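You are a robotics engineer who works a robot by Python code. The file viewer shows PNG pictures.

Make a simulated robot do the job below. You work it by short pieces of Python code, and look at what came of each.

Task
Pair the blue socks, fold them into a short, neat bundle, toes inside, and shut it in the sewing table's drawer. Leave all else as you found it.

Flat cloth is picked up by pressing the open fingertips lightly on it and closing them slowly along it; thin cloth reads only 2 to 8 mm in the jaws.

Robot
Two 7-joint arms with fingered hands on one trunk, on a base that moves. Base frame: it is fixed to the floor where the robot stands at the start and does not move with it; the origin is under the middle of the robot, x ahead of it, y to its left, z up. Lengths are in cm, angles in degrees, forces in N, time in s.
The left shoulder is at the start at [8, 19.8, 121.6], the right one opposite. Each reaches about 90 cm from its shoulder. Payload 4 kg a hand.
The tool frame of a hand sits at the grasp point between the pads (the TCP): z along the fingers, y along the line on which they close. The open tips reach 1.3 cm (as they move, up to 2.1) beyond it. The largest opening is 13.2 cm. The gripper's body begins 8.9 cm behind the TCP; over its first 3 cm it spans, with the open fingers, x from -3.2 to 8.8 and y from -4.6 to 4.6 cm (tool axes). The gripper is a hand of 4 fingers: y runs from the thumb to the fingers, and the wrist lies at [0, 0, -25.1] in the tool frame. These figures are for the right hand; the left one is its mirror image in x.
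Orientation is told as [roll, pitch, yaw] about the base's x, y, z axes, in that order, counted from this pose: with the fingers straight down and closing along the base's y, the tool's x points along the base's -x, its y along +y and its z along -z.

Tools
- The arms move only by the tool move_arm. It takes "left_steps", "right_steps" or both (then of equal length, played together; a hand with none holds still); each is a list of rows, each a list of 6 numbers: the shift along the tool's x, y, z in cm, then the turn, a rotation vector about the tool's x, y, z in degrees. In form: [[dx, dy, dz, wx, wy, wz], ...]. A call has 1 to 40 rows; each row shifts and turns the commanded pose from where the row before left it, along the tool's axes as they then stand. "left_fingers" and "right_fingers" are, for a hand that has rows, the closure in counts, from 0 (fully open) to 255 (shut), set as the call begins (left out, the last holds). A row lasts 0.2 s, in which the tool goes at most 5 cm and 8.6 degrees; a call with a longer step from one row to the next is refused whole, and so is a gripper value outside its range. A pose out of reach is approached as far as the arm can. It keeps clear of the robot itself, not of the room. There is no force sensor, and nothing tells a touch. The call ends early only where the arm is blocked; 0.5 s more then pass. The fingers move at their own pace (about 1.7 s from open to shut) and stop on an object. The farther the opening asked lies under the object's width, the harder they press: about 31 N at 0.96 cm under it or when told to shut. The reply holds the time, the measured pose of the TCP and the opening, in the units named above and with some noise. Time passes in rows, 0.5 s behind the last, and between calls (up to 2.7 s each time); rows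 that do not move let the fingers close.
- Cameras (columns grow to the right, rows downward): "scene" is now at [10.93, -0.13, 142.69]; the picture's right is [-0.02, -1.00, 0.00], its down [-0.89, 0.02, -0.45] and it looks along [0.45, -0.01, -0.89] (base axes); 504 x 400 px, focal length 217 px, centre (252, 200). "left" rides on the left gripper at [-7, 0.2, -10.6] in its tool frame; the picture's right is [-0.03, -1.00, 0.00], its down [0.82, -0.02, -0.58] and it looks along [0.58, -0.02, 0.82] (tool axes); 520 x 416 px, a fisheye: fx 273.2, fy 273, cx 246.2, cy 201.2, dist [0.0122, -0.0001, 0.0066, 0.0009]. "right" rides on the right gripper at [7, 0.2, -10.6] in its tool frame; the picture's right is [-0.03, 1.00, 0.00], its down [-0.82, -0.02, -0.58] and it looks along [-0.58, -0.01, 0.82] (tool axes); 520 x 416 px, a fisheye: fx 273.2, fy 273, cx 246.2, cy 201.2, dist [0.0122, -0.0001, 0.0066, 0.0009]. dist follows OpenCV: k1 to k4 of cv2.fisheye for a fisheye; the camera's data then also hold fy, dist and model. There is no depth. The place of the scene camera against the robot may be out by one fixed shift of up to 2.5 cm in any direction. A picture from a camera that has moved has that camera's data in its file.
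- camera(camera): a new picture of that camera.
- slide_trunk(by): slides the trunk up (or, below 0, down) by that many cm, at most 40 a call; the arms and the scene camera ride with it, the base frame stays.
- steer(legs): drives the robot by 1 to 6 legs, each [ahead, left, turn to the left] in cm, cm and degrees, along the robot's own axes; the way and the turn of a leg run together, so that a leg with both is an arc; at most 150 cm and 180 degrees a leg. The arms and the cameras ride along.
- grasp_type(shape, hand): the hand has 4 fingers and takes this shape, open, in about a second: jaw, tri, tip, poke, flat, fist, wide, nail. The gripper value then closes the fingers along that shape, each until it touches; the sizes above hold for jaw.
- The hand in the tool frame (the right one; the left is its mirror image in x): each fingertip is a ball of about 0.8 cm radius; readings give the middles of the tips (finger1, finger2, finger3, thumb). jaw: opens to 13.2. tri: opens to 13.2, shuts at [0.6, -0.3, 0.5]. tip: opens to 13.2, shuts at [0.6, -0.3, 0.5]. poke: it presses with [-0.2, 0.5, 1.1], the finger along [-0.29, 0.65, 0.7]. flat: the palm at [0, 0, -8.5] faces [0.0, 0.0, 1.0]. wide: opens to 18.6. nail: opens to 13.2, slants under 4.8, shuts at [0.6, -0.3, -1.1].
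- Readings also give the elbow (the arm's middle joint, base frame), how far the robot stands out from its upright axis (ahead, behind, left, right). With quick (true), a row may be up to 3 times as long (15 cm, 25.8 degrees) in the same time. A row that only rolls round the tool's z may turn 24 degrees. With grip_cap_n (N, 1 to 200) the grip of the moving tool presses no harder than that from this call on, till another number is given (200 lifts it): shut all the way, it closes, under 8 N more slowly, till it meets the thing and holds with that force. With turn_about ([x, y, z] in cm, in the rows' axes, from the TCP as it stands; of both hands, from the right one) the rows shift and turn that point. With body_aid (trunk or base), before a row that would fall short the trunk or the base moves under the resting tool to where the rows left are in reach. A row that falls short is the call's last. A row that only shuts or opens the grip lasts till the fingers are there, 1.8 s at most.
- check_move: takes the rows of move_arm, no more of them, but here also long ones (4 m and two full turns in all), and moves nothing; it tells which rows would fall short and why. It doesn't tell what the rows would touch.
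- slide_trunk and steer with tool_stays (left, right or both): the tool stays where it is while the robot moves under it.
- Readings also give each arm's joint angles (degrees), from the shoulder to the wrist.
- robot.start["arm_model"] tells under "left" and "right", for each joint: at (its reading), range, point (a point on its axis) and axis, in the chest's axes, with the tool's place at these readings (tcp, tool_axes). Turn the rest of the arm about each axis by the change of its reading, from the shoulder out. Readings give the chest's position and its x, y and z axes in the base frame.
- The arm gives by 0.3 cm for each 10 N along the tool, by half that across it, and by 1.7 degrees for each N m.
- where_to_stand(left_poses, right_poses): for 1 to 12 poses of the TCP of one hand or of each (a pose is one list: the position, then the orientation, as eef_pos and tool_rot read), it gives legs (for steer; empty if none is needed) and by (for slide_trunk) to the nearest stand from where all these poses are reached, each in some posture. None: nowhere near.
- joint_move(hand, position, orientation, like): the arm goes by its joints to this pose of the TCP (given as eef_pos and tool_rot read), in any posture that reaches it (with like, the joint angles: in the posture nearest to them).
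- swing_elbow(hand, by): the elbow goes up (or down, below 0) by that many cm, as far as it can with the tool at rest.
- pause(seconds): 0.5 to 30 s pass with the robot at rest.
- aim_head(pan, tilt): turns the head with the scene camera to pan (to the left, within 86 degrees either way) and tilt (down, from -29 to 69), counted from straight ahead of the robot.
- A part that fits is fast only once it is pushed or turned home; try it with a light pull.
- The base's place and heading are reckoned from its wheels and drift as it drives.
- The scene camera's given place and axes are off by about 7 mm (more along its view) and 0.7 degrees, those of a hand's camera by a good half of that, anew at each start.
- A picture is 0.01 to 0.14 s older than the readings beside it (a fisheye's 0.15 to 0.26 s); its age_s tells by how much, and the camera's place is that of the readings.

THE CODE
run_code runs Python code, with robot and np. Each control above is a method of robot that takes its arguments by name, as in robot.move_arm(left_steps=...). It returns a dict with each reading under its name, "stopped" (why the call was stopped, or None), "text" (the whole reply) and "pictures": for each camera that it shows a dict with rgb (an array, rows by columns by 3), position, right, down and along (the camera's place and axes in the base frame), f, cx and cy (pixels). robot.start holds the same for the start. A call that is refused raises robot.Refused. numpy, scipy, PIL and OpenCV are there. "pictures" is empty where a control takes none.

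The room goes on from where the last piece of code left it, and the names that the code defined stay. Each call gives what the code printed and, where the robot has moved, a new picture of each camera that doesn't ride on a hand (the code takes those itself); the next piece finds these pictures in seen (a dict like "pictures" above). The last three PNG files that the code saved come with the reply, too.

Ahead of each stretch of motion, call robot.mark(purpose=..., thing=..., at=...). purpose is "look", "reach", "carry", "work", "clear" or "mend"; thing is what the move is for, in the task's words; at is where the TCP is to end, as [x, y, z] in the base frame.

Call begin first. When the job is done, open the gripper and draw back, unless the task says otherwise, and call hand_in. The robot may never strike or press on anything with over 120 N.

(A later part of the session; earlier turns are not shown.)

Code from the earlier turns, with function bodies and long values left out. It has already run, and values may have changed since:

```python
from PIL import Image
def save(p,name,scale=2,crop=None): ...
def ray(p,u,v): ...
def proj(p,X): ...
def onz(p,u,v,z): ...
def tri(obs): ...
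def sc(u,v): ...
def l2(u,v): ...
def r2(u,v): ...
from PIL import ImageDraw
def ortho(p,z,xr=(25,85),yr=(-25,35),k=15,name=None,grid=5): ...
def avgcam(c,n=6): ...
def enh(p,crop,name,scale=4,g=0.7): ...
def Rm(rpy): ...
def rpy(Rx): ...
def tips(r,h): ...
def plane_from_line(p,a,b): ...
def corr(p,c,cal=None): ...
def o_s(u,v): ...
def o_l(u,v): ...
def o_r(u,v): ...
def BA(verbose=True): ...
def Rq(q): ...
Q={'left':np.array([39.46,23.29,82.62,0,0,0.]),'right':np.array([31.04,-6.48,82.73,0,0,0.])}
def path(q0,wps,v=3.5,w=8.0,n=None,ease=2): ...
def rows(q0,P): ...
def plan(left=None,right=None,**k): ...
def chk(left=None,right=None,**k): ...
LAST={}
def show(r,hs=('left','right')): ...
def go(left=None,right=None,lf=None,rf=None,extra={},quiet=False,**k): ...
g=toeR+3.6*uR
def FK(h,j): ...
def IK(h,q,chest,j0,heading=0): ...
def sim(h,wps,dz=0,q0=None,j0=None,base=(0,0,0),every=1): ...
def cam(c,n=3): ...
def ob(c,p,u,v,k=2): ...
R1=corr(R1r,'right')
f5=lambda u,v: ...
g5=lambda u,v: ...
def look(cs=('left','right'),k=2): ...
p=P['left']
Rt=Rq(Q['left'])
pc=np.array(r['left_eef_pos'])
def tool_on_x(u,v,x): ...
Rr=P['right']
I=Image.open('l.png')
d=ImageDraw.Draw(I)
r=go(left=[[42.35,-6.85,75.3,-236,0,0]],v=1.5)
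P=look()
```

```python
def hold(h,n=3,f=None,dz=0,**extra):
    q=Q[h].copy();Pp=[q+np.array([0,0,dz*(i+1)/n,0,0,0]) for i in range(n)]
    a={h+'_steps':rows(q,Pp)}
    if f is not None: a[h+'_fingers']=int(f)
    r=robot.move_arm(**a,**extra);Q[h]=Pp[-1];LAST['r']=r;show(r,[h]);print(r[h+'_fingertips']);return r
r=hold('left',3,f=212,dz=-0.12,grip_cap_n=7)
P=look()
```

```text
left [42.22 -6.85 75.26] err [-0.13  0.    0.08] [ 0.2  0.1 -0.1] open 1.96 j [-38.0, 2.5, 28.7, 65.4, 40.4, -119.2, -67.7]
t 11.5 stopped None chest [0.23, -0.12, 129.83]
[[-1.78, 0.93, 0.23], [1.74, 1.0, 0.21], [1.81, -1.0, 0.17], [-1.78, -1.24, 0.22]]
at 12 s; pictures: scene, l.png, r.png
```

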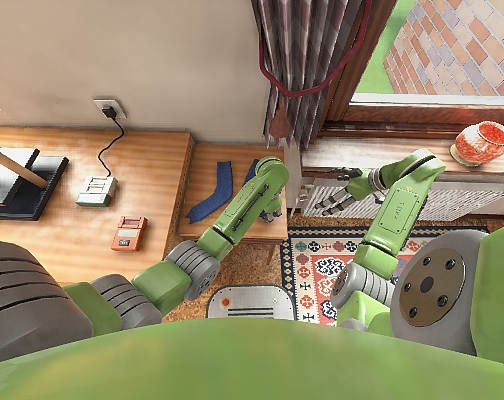

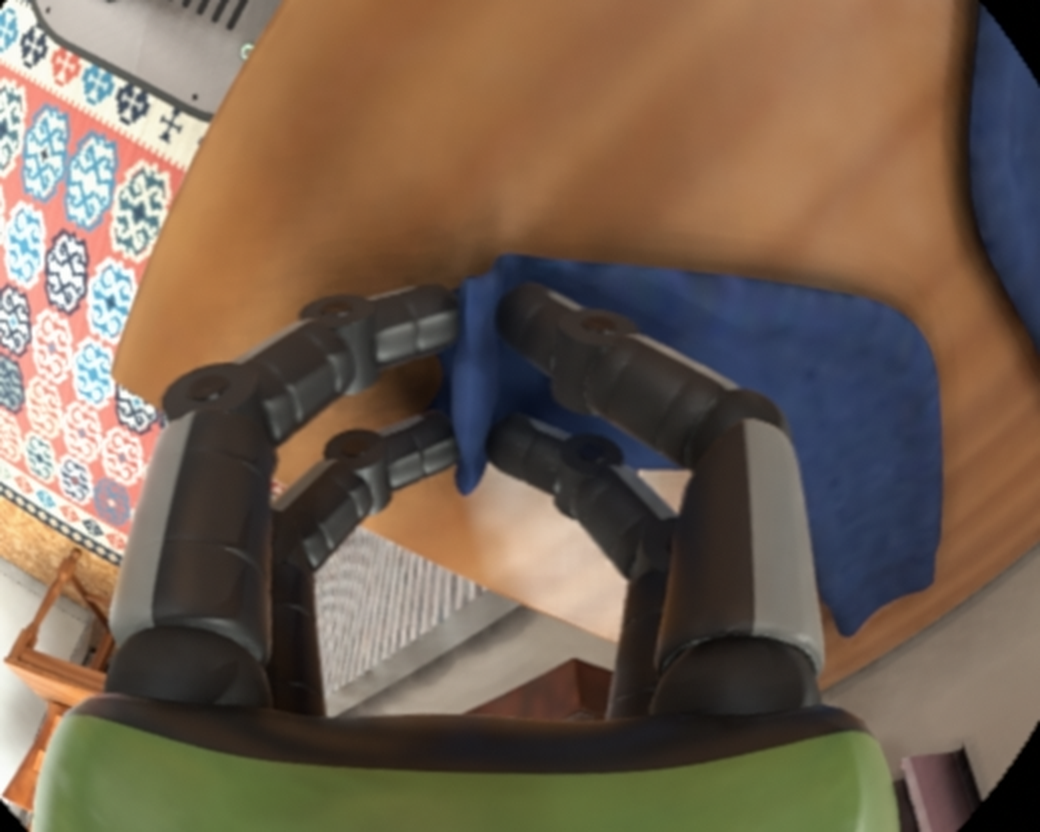

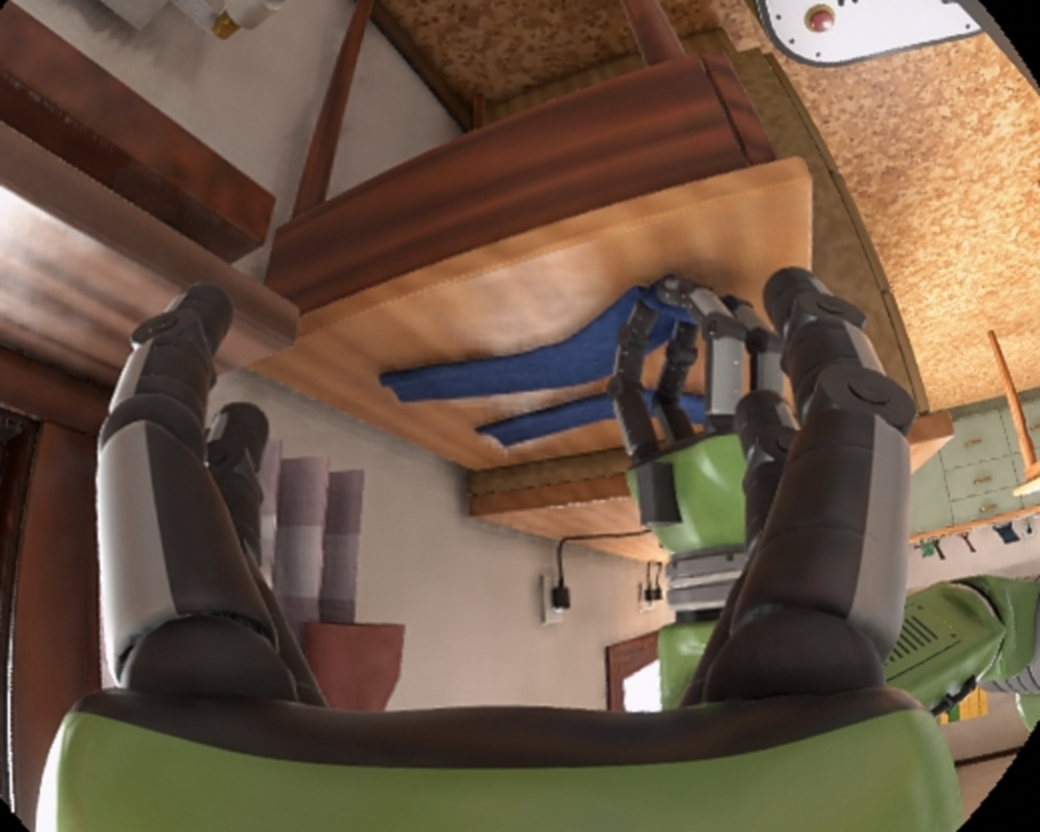

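```python
r=hold('left',2,f=255,grip_cap_n=18)
robot.mark(purpose="carry",thing="right blue sock, turned over onto the left sock",at=[44,16.6,77])
r=go(left=[[43,-6.3,80,-236,0,0],[48,-3.5,92,-238,0,0],[54,0,104,-236,0,0]],v=2.6)
print(r['left_fingertips'])
P=look()
```

```text
left [42.22 -6.85 75.31] err [-0.13  0.    0.13] [ 0.2  0.1 -0.1] open 1.2 j [-37.9, 2.5, 28.7, 65.5, 40.4, -119.3, -67.7]
t 12.8 stopped None chest [0.22, -0.12, 129.83]
[[-1.8, 0.77, 0.13], [1.82, 0.78, 0.29], [1.79, -0.77, 0.2], [-1.86, -0.91, 0.3]]
left [ 5.3860e+01 -7.0000e-02  1.0407e+02] err [-0.14 -0.07  0.07] [ 0.2 -0.2  0. ] open 1.11 j [-23.6, 14.6, 75.0, 28.5, 73.6, -163.6, -48.7]
t 16.4 stopped None chest [0.31, -0.14, 130.77]
[[-1.8, 0.77, 0.13], [1.82, 0.78, 0.29], [1.8, -0.81, 0.28], [-1.86, -0.91, 0.3]]
at 18 s; pictures: scene, l.png, r.png
```

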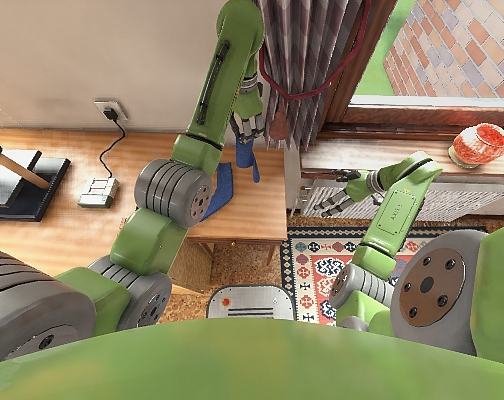

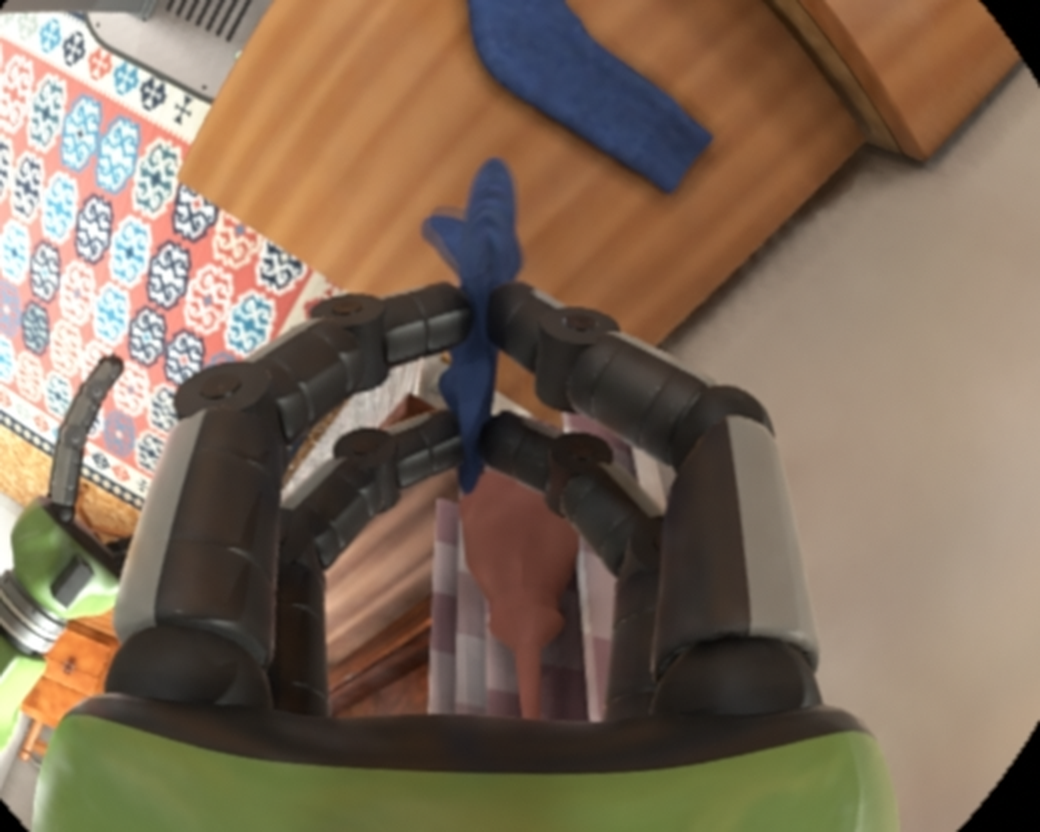

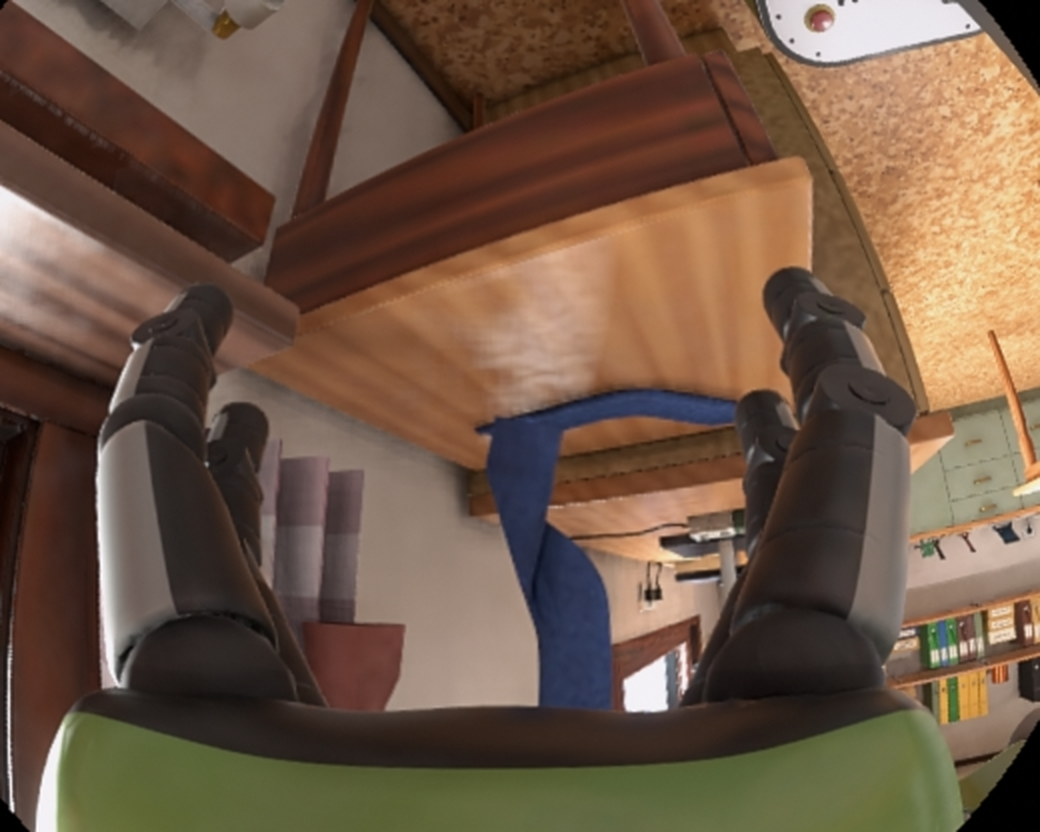

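```python
def crop(p,box,k,rot=False,g=0.7):
    a=(255*(p['rgb']/255.)**g).astype(np.uint8)
    I=Image.fromarray(a).crop(box);I=I.resize((int(I.width*k),int(I.height*k)),Image.LANCZOS)
    return I.rotate(180) if rot else I
P={c:cam(c,1) for c in ['scene','left','right']}
crop(P['scene'],(200,110,290,210),10).save('s.png')
crop(P['left'],(180,40,320,260),5).save('l.png')
crop(P['right'],(210,190,340,370),6).save('r.png')
```

```text
at 21 s; pictures: s.png, l.png, r.png
```

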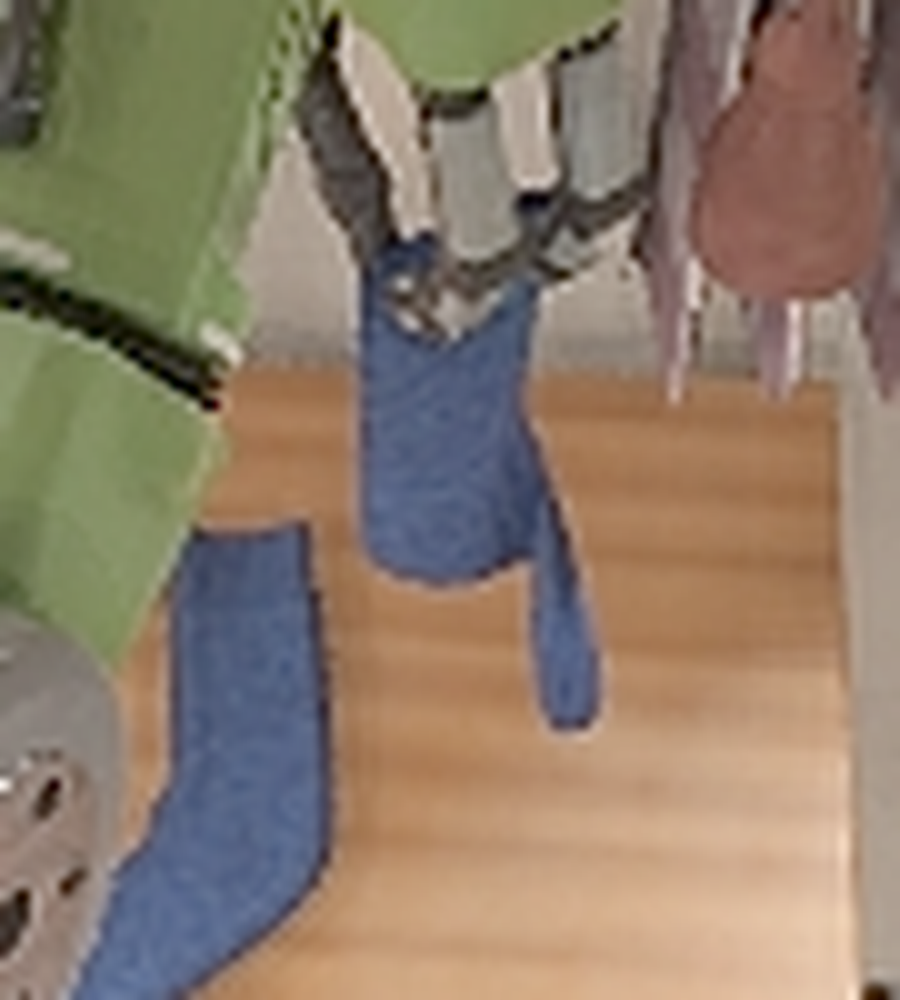

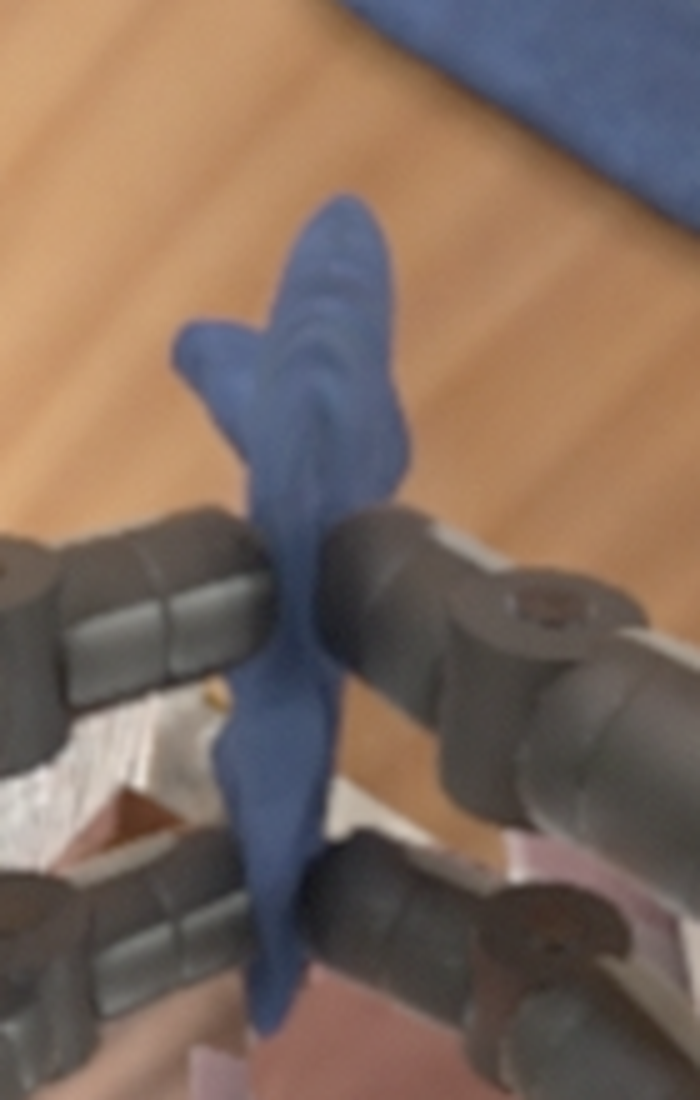

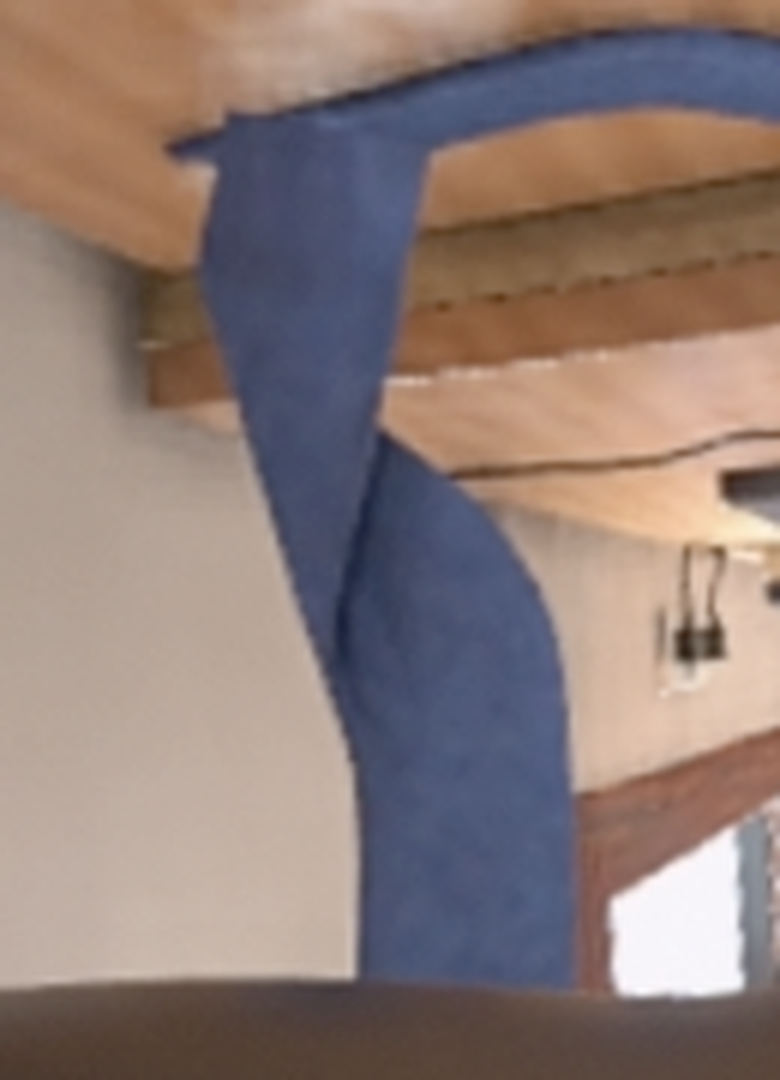

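```python
def pc_(p,box,k,u,v): return (p,box[0]+u/k-.5,box[1]+v/k-.5)
bs,bl,br=(200,110),(180,40),(210,190)
print('heel-side corner',tri([pc_(P['scene'],bs,10,570,730),pc_(P['right'],br,6,432,135)]),tri([pc_(P['scene'],bs,10,570,730),pc_(P['right'],br,6,432,135),pc_(P['left'],bl,5,180,340)]))
print('other corner',tri([pc_(P['right'],br,6,227,115),pc_(P['left'],bl,5,405,470)]))
for u,v in [(227,115),(205,260),(345,680),(380,435),(560,630)]:
    o,d=ray(*pc_(P['right'],br,6,u,v)); print((u,v),[ (o+d*(y-o[1])/d[1]).round(1).tolist() for y in (-4,-2,0,3)])
print(proj(P['scene'],[[58,-2,77],[52,-2,77],[54,0,104],[54,0,77]]))
```

```text
heel-side corner (array([52.33, -3.66, 79.87]), [0.26, 0.26]) (array([52.28, -3.83, 79.97]), [0.27, 0.3, 0.17])
other corner (array([58.81, -3.59, 78.24]), [1.04, 1.04])
(227, 115) [[57.4, -4.0, 78.2], [58.6, -2.0, 77.4], [59.8, 0.0, 76.5], [61.6, 3.0, 75.3]]
(205, 260) [[58.2, -4.0, 81.9], [59.4, -2.0, 81.2], [60.6, 0.0, 80.6], [62.4, 3.0, 79.7]]
(345, 680) [[54.8, -4.0, 92.2], [55.8, -2.0, 92.1], [56.8, 0.0, 92.1], [58.3, 3.0, 92.1]]
(380, 435) [[53.7, -4.0, 86.7], [54.6, -2.0, 86.3], [55.6, 0.0, 86.0], [57.0, 3.0, 85.5]]
(560, 630) [[49.7, -4.0, 91.4], [50.4, -2.0, 91.3], [51.1, 0.0, 91.2], [52.2, 3.0, 91.2]]
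[[251.72561492 174.80003848]
 [252.02442462 187.79009418]
 [244.71528217 134.01928169]
 [246.83408925 183.45862447]]
at 21 s; pictures: none, as the robot has not moved
```

```python
W=[[59,4.5,103.5,-192,0,0],[63.2,9.1,102.3,-149,0,0]]
c=chk(left=W,v=2,w=6)
if 'every row' in c['text']:
    r=go(left=W,v=2,w=6,ease=3)
```

```text
17 every row is in reach
left fingertips at the last pose, as now bent (base frame): [[61.9, 7.4, 102.2], [65.0, 9.2, 102.1], [64.2, 10.6, 102.1], [60.9, 8.8, 102.1]]
left [ 63.15   9.05 102.29] err [-0.05 -0.05 -0.01] [ 0.3 -0.2 -0.1] open 1.08 j [-11.2, 33.4, 60.8, 14.0, 52.4, -138.4, 4.6]
t 28.3 stopped None chest [0.27, -0.09, 130.74]
at 28 s; pictures: scene
```

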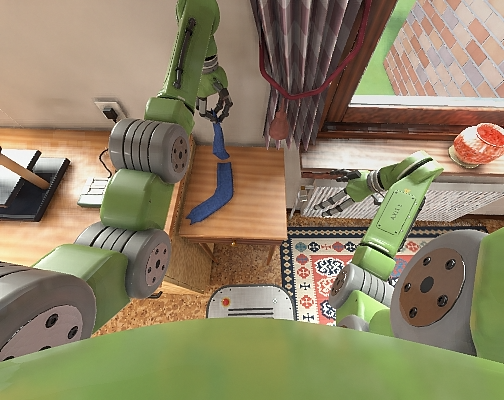

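```python
P={c:cam(c,1) for c in ['scene','left','right']}
bs,bl,br=(180,100),(130,0),(190,170)
crop(P['scene'],(180,100,290,230),8).save('s.png')
crop(P['left'],(130,0,400,260),4).save('l.png')
crop(P['right'],(190,170,380,370),5).save('r.png')
```

```text
at 31 s; pictures: s.png, l.png, r.png
```

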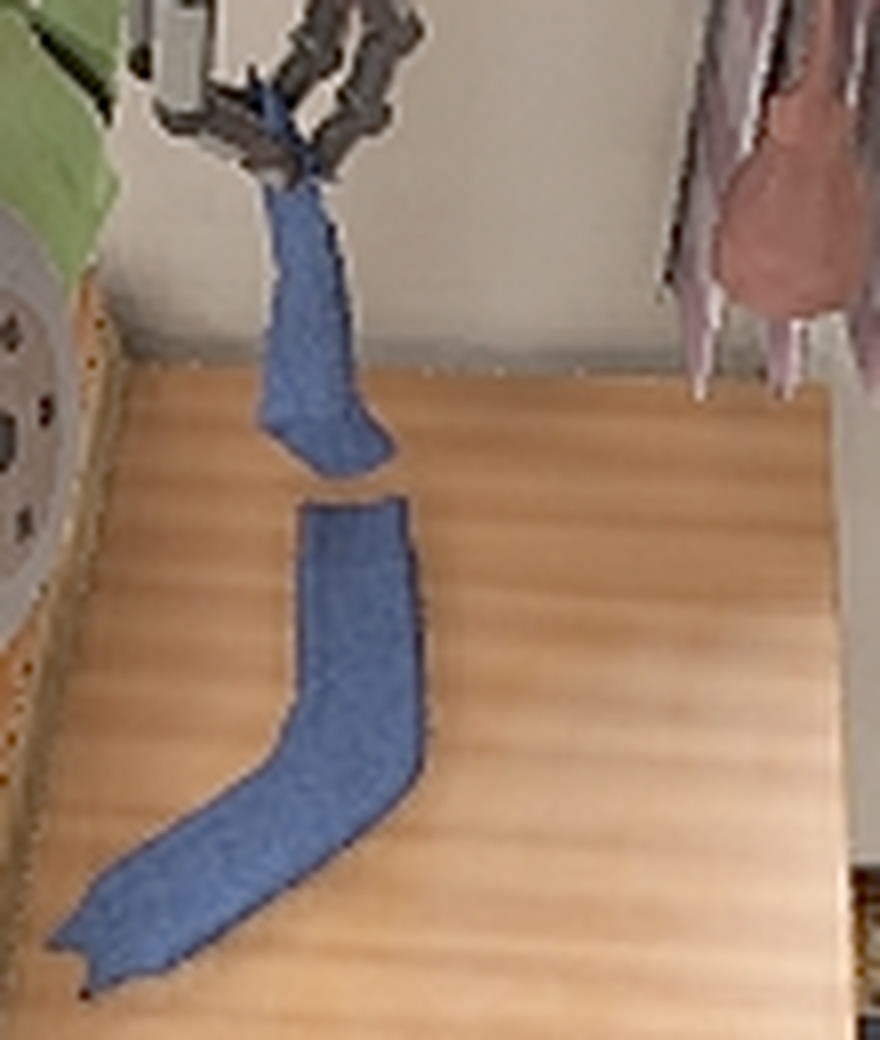

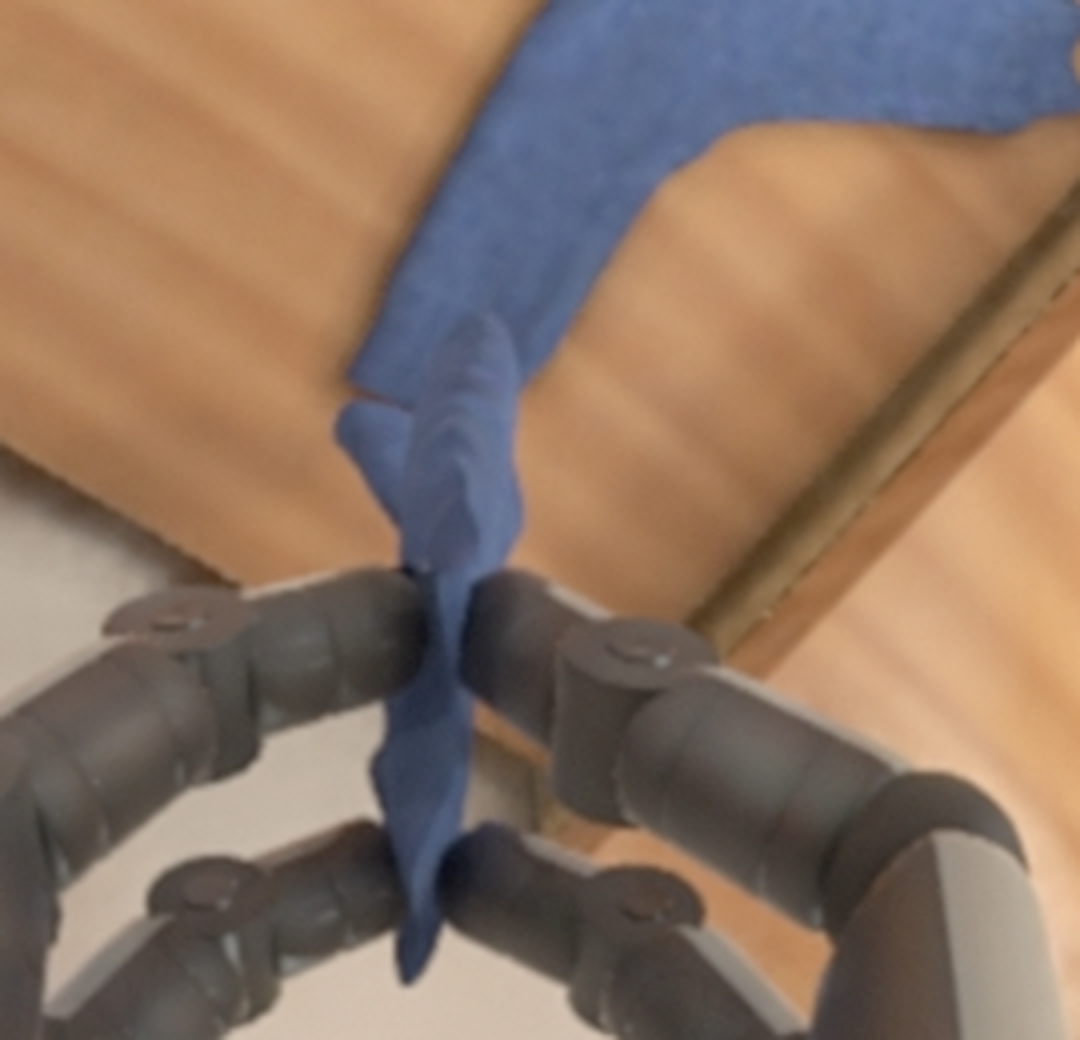

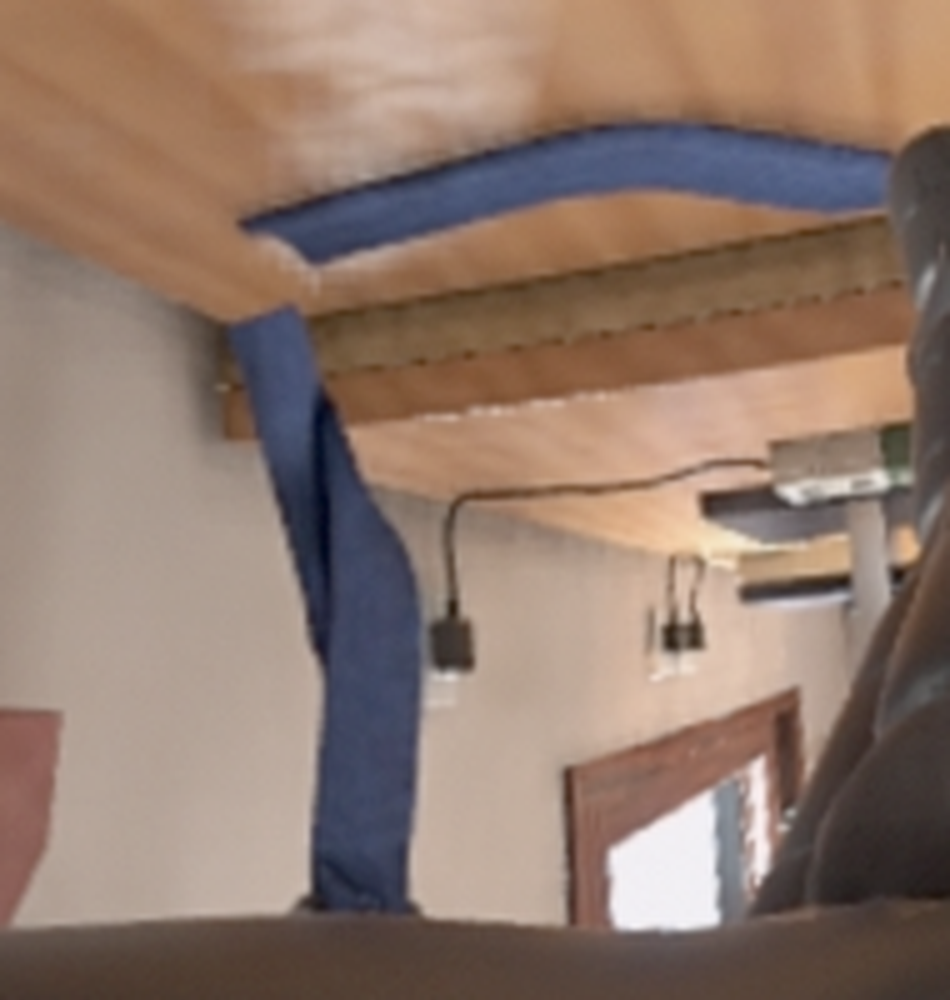

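```python
s_=lambda u,v:pc_(P['scene'],bs,8,u,v); l_=lambda u,v:pc_(P['left'],bl,4,u,v); r_=lambda u,v:pc_(P['right'],br,5,u,v)
print('heel-side',tri([s_(396,455),r_(229,325),l_(340,420)]))
print('mid',tri([s_(335,477),r_(298,305)]))
print('inner',tri([s_(261,425),r_(298,305)]),tri([s_(261,425),r_(322,392)]))
print('base cuff',tri([s_(408,497),r_(240,225),l_(346,380)]),tri([s_(299,503),r_(315,265)]))
```

```text
heel-side (array([66.6 ,  7.07, 78.28]), [0.32, 0.29, 0.07])
mid (array([65.76, 10.51, 77.04]), [0.09, 0.09])
inner (array([69.06, 14.9 , 76.02]), [0.9, 0.9]) (array([66.7 , 13.92, 80.1 ]), [0.14, 0.14])
base cuff (array([66.27,  6.8 , 74.48]), [0.18, 0.15, 0.17]) (array([66.05, 12.72, 74.61]), [0.0, 0.0])
at 31 s; pictures: none, as the robot has not moved
```

```python
r=go(left=[[62.9,9.1,99.8,-149,0,0],[59.2,9.1,95.5,-148,0,0],[53,10,89.3,-146,0,0]],v=1.5,w=6)
P={c:cam(c,1) for c in ['scene','left','right']}
crop(P['scene'],(170,110,280,240),8).save('s.png')
save(P['left'],'l.png',2)
crop(P['right'],(190,170,380,370),5).save('r.png')
```

```text
left [52.85  9.96 89.4 ] err [-0.15 -0.04  0.1 ] [ 0.3 -0.1 -0.2] open 1.08 j [-12.4, -5.9, 74.3, 35.2, 46.7, -130.0, 3.2]
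t 36.7 stopped None chest [0.35, -0.18, 130.62]
at 37 s; pictures: scene, s.png, l.png, r.png
```

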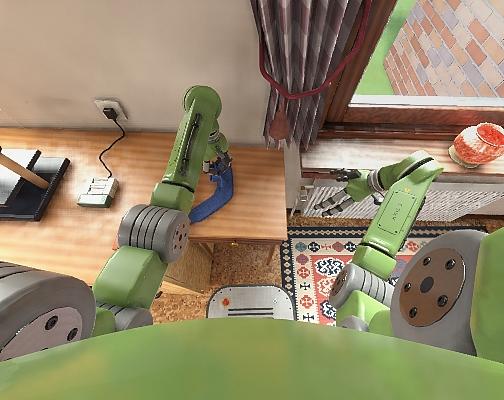

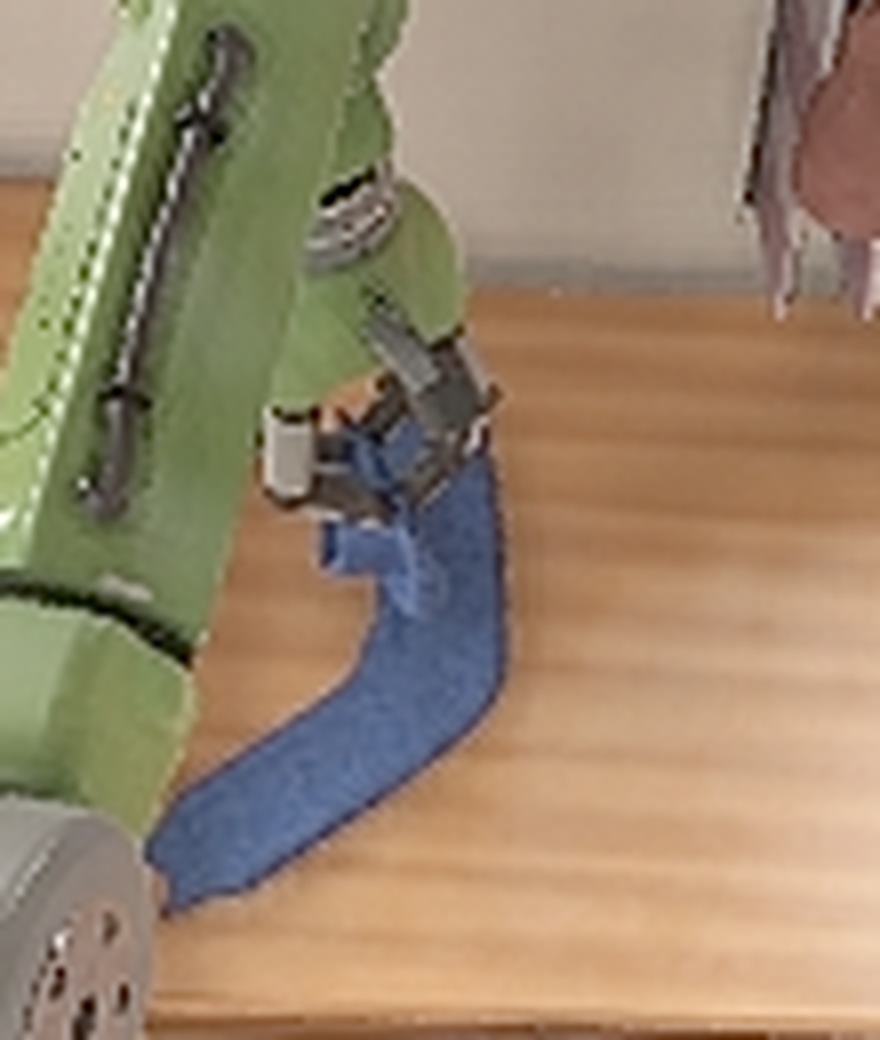

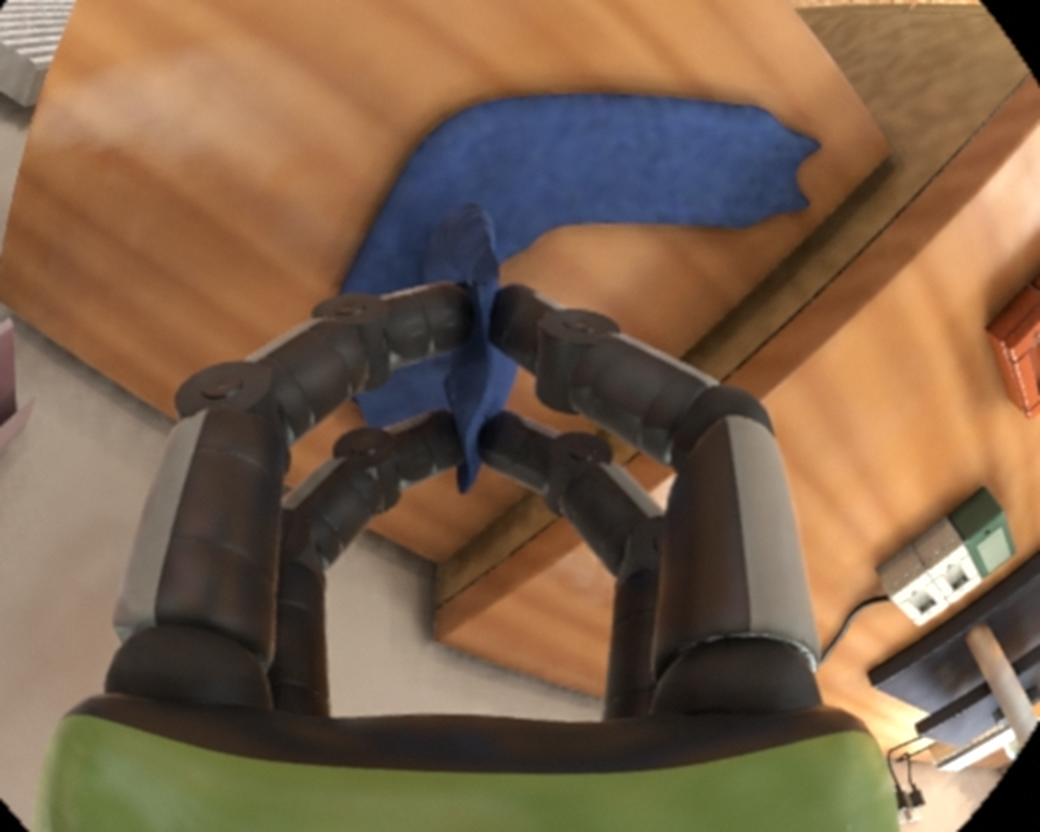

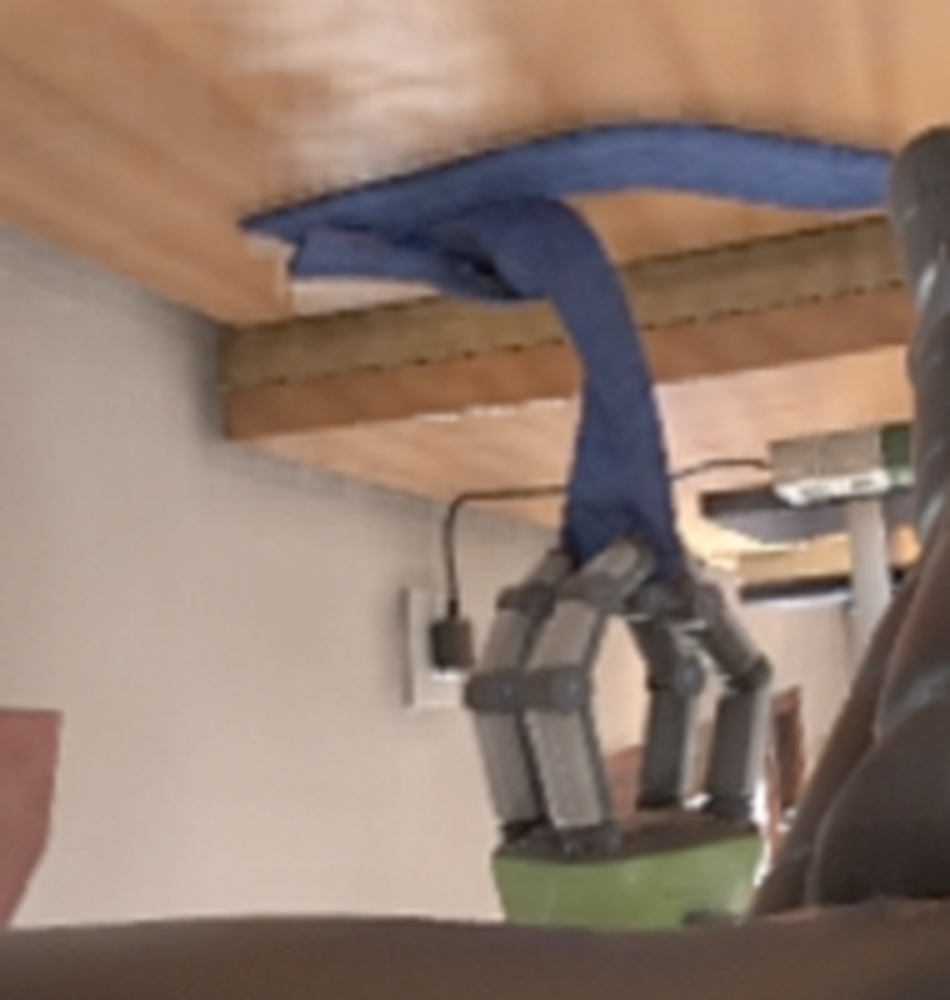

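```python
P={c:cam(c,4) for c in ['scene','left','right']}
A=Image.new('RGB',(1400,700))
for i,c in enumerate(['scene','left']):
    q=dict(P[c]);q['rgb']=(255*(q['rgb']/255.)**.65).astype(np.uint8)
    ortho(q,75,xr=(45,73),yr=(-2,26),k=25,name='t%d.jpg'%i,grid=2);A.paste(Image.open('t%d.jpg'%i),(700*i,0))
A.save('s.png')
crop(P['right'],(230,185,340,290),10,g=.55).rotate(180).save('r.png')
crop(P['left'],(150,80,300,250),6,g=.55).save('l.png')
```

```text
at 41 s; pictures: s.png, r.png, l.png
```

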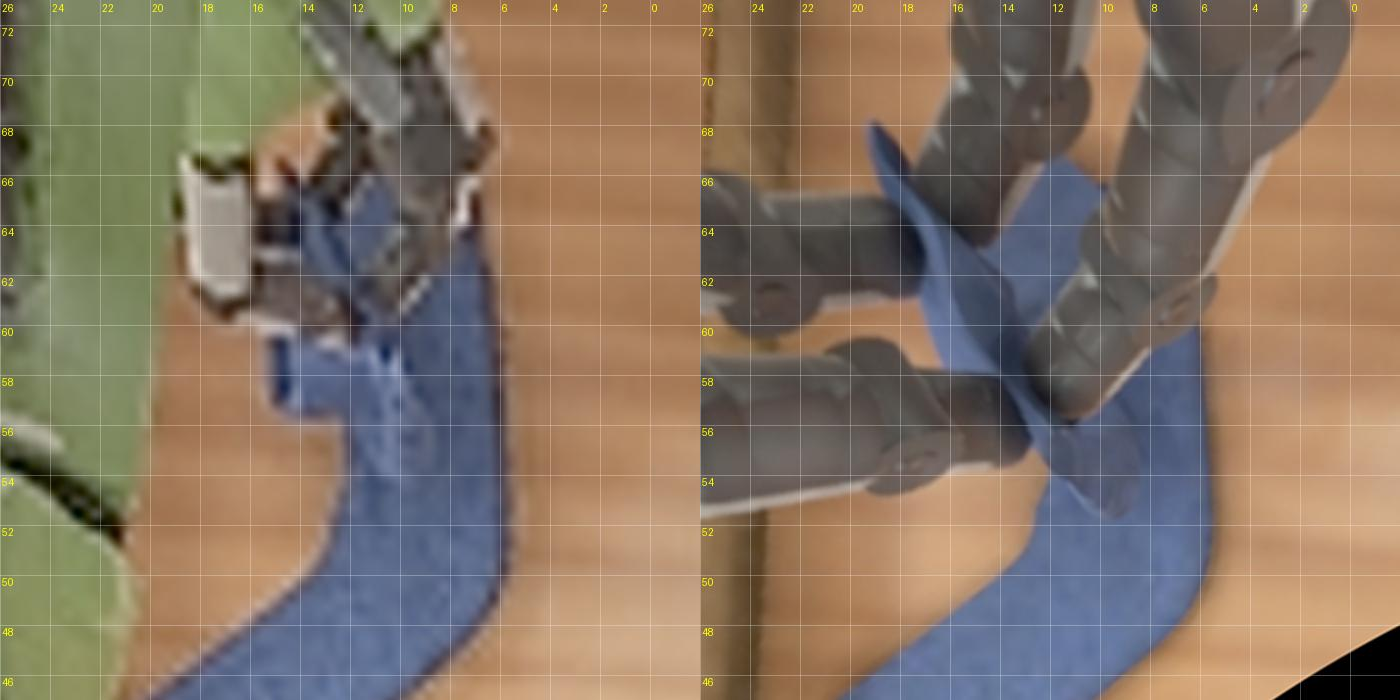

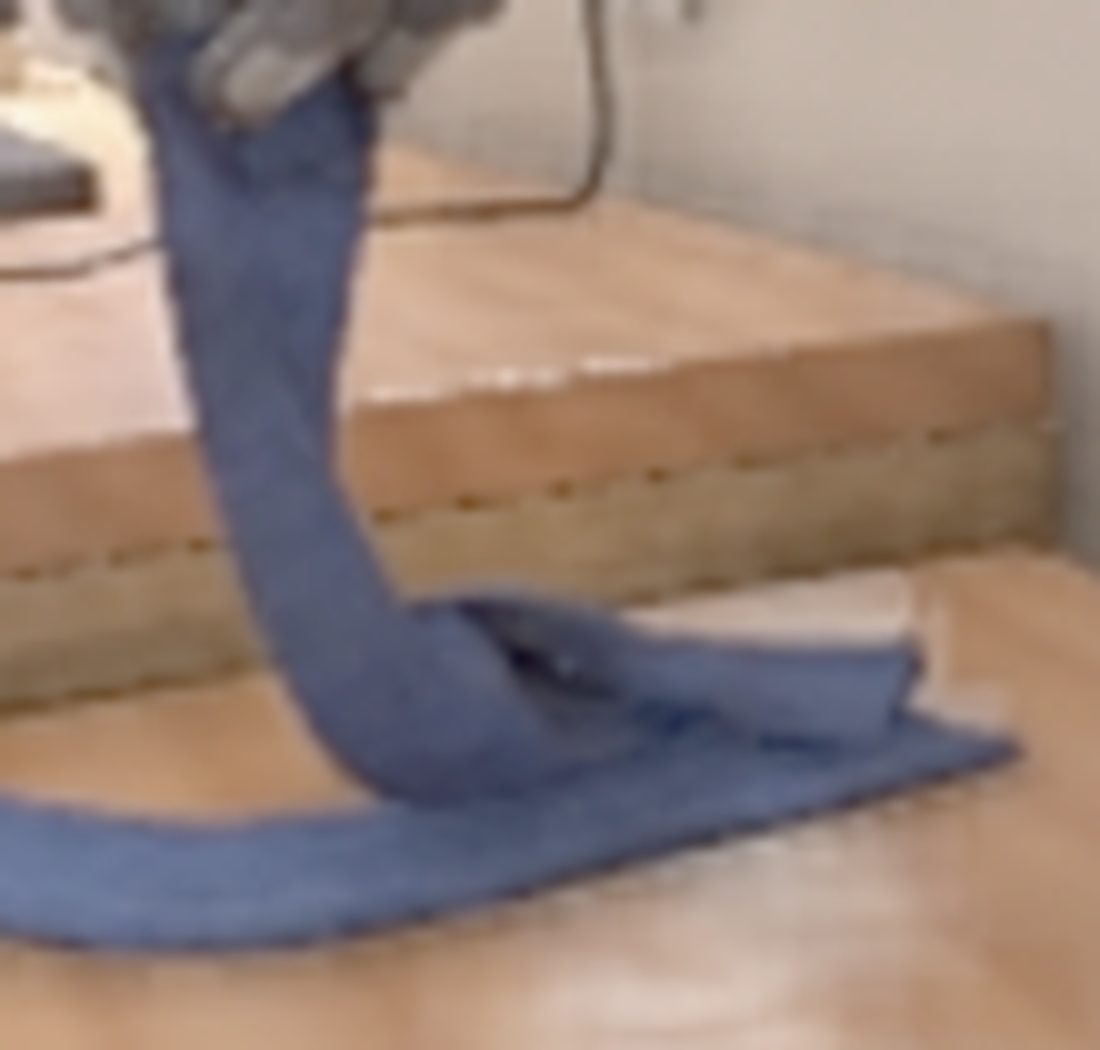

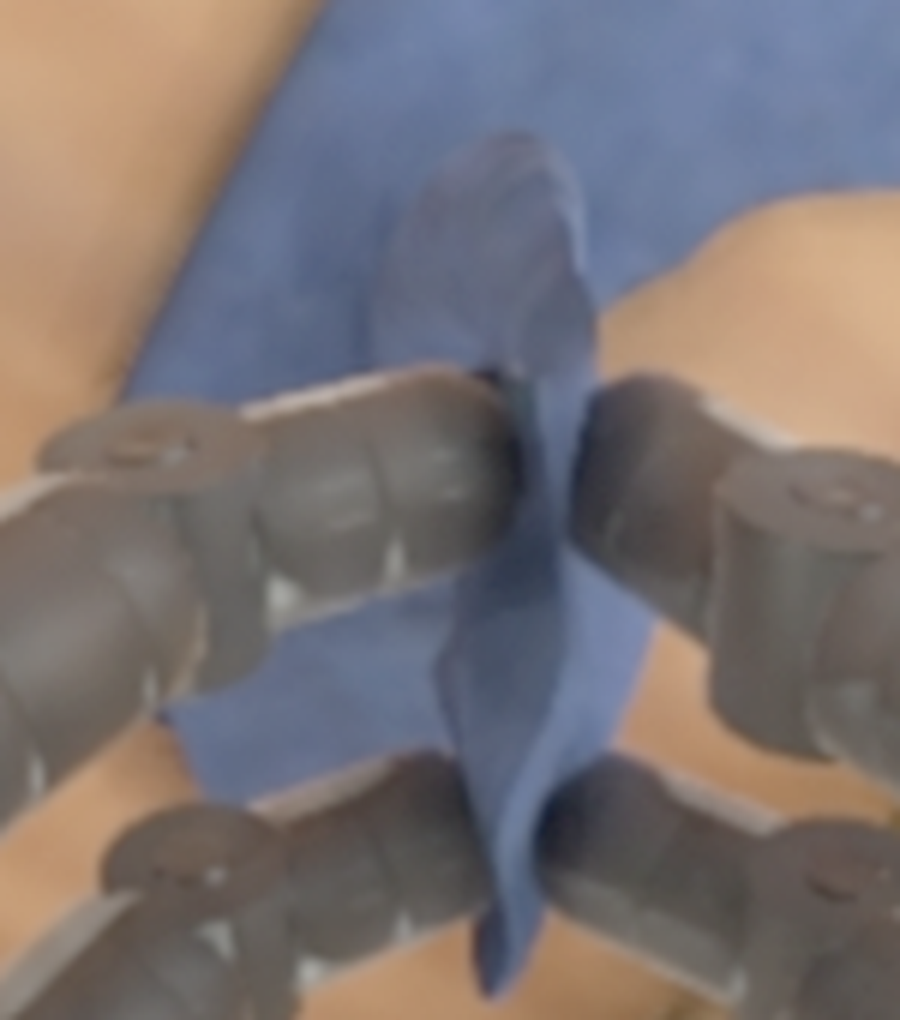

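```python
def views(xr=(35,73),yr=(-6,30),z=75,k=19,rbox=(225,175,385,300),n=3):
    global P
    P={c:cam(c,n) for c in ['scene','left','right']}
    w=int((yr[1]-yr[0])*k);h=int((xr[1]-xr[0])*k)
    A=Image.new('RGB',(2*w,h))
    for i,c in enumerate(['scene','left']):
        q=dict(P[c]);q['rgb']=(255*(q['rgb']/255.)**.65).astype(np.uint8)
        ortho(q,z,xr=xr,yr=yr,k=k,name='t%d.jpg'%i,grid=2);A.paste(Image.open('t%d.jpg'%i),(w*i,0))
    A.save('s.png')
    crop(P['right'],rbox,7,g=.55).rotate(180).save('r.png')
    crop(P['left'],(0,0,520,416),2,g=.65).save('l.png')
r=go(left=[[47.5,7.5,88,-146,0,0]],v=1.3,w=6)
views()
```

```text
left [47.29  7.46 88.13] err [-0.21 -0.04  0.13] [ 0.3 -0.1 -0.2] open 1.08 j [-17.5, -20.6, 81.6, 42.2, 46.4, -129.5, 7.9]
t 42.5 stopped None chest [0.33, -0.19, 130.62]
at 44 s; pictures: scene, s.png, r.png, l.png
```

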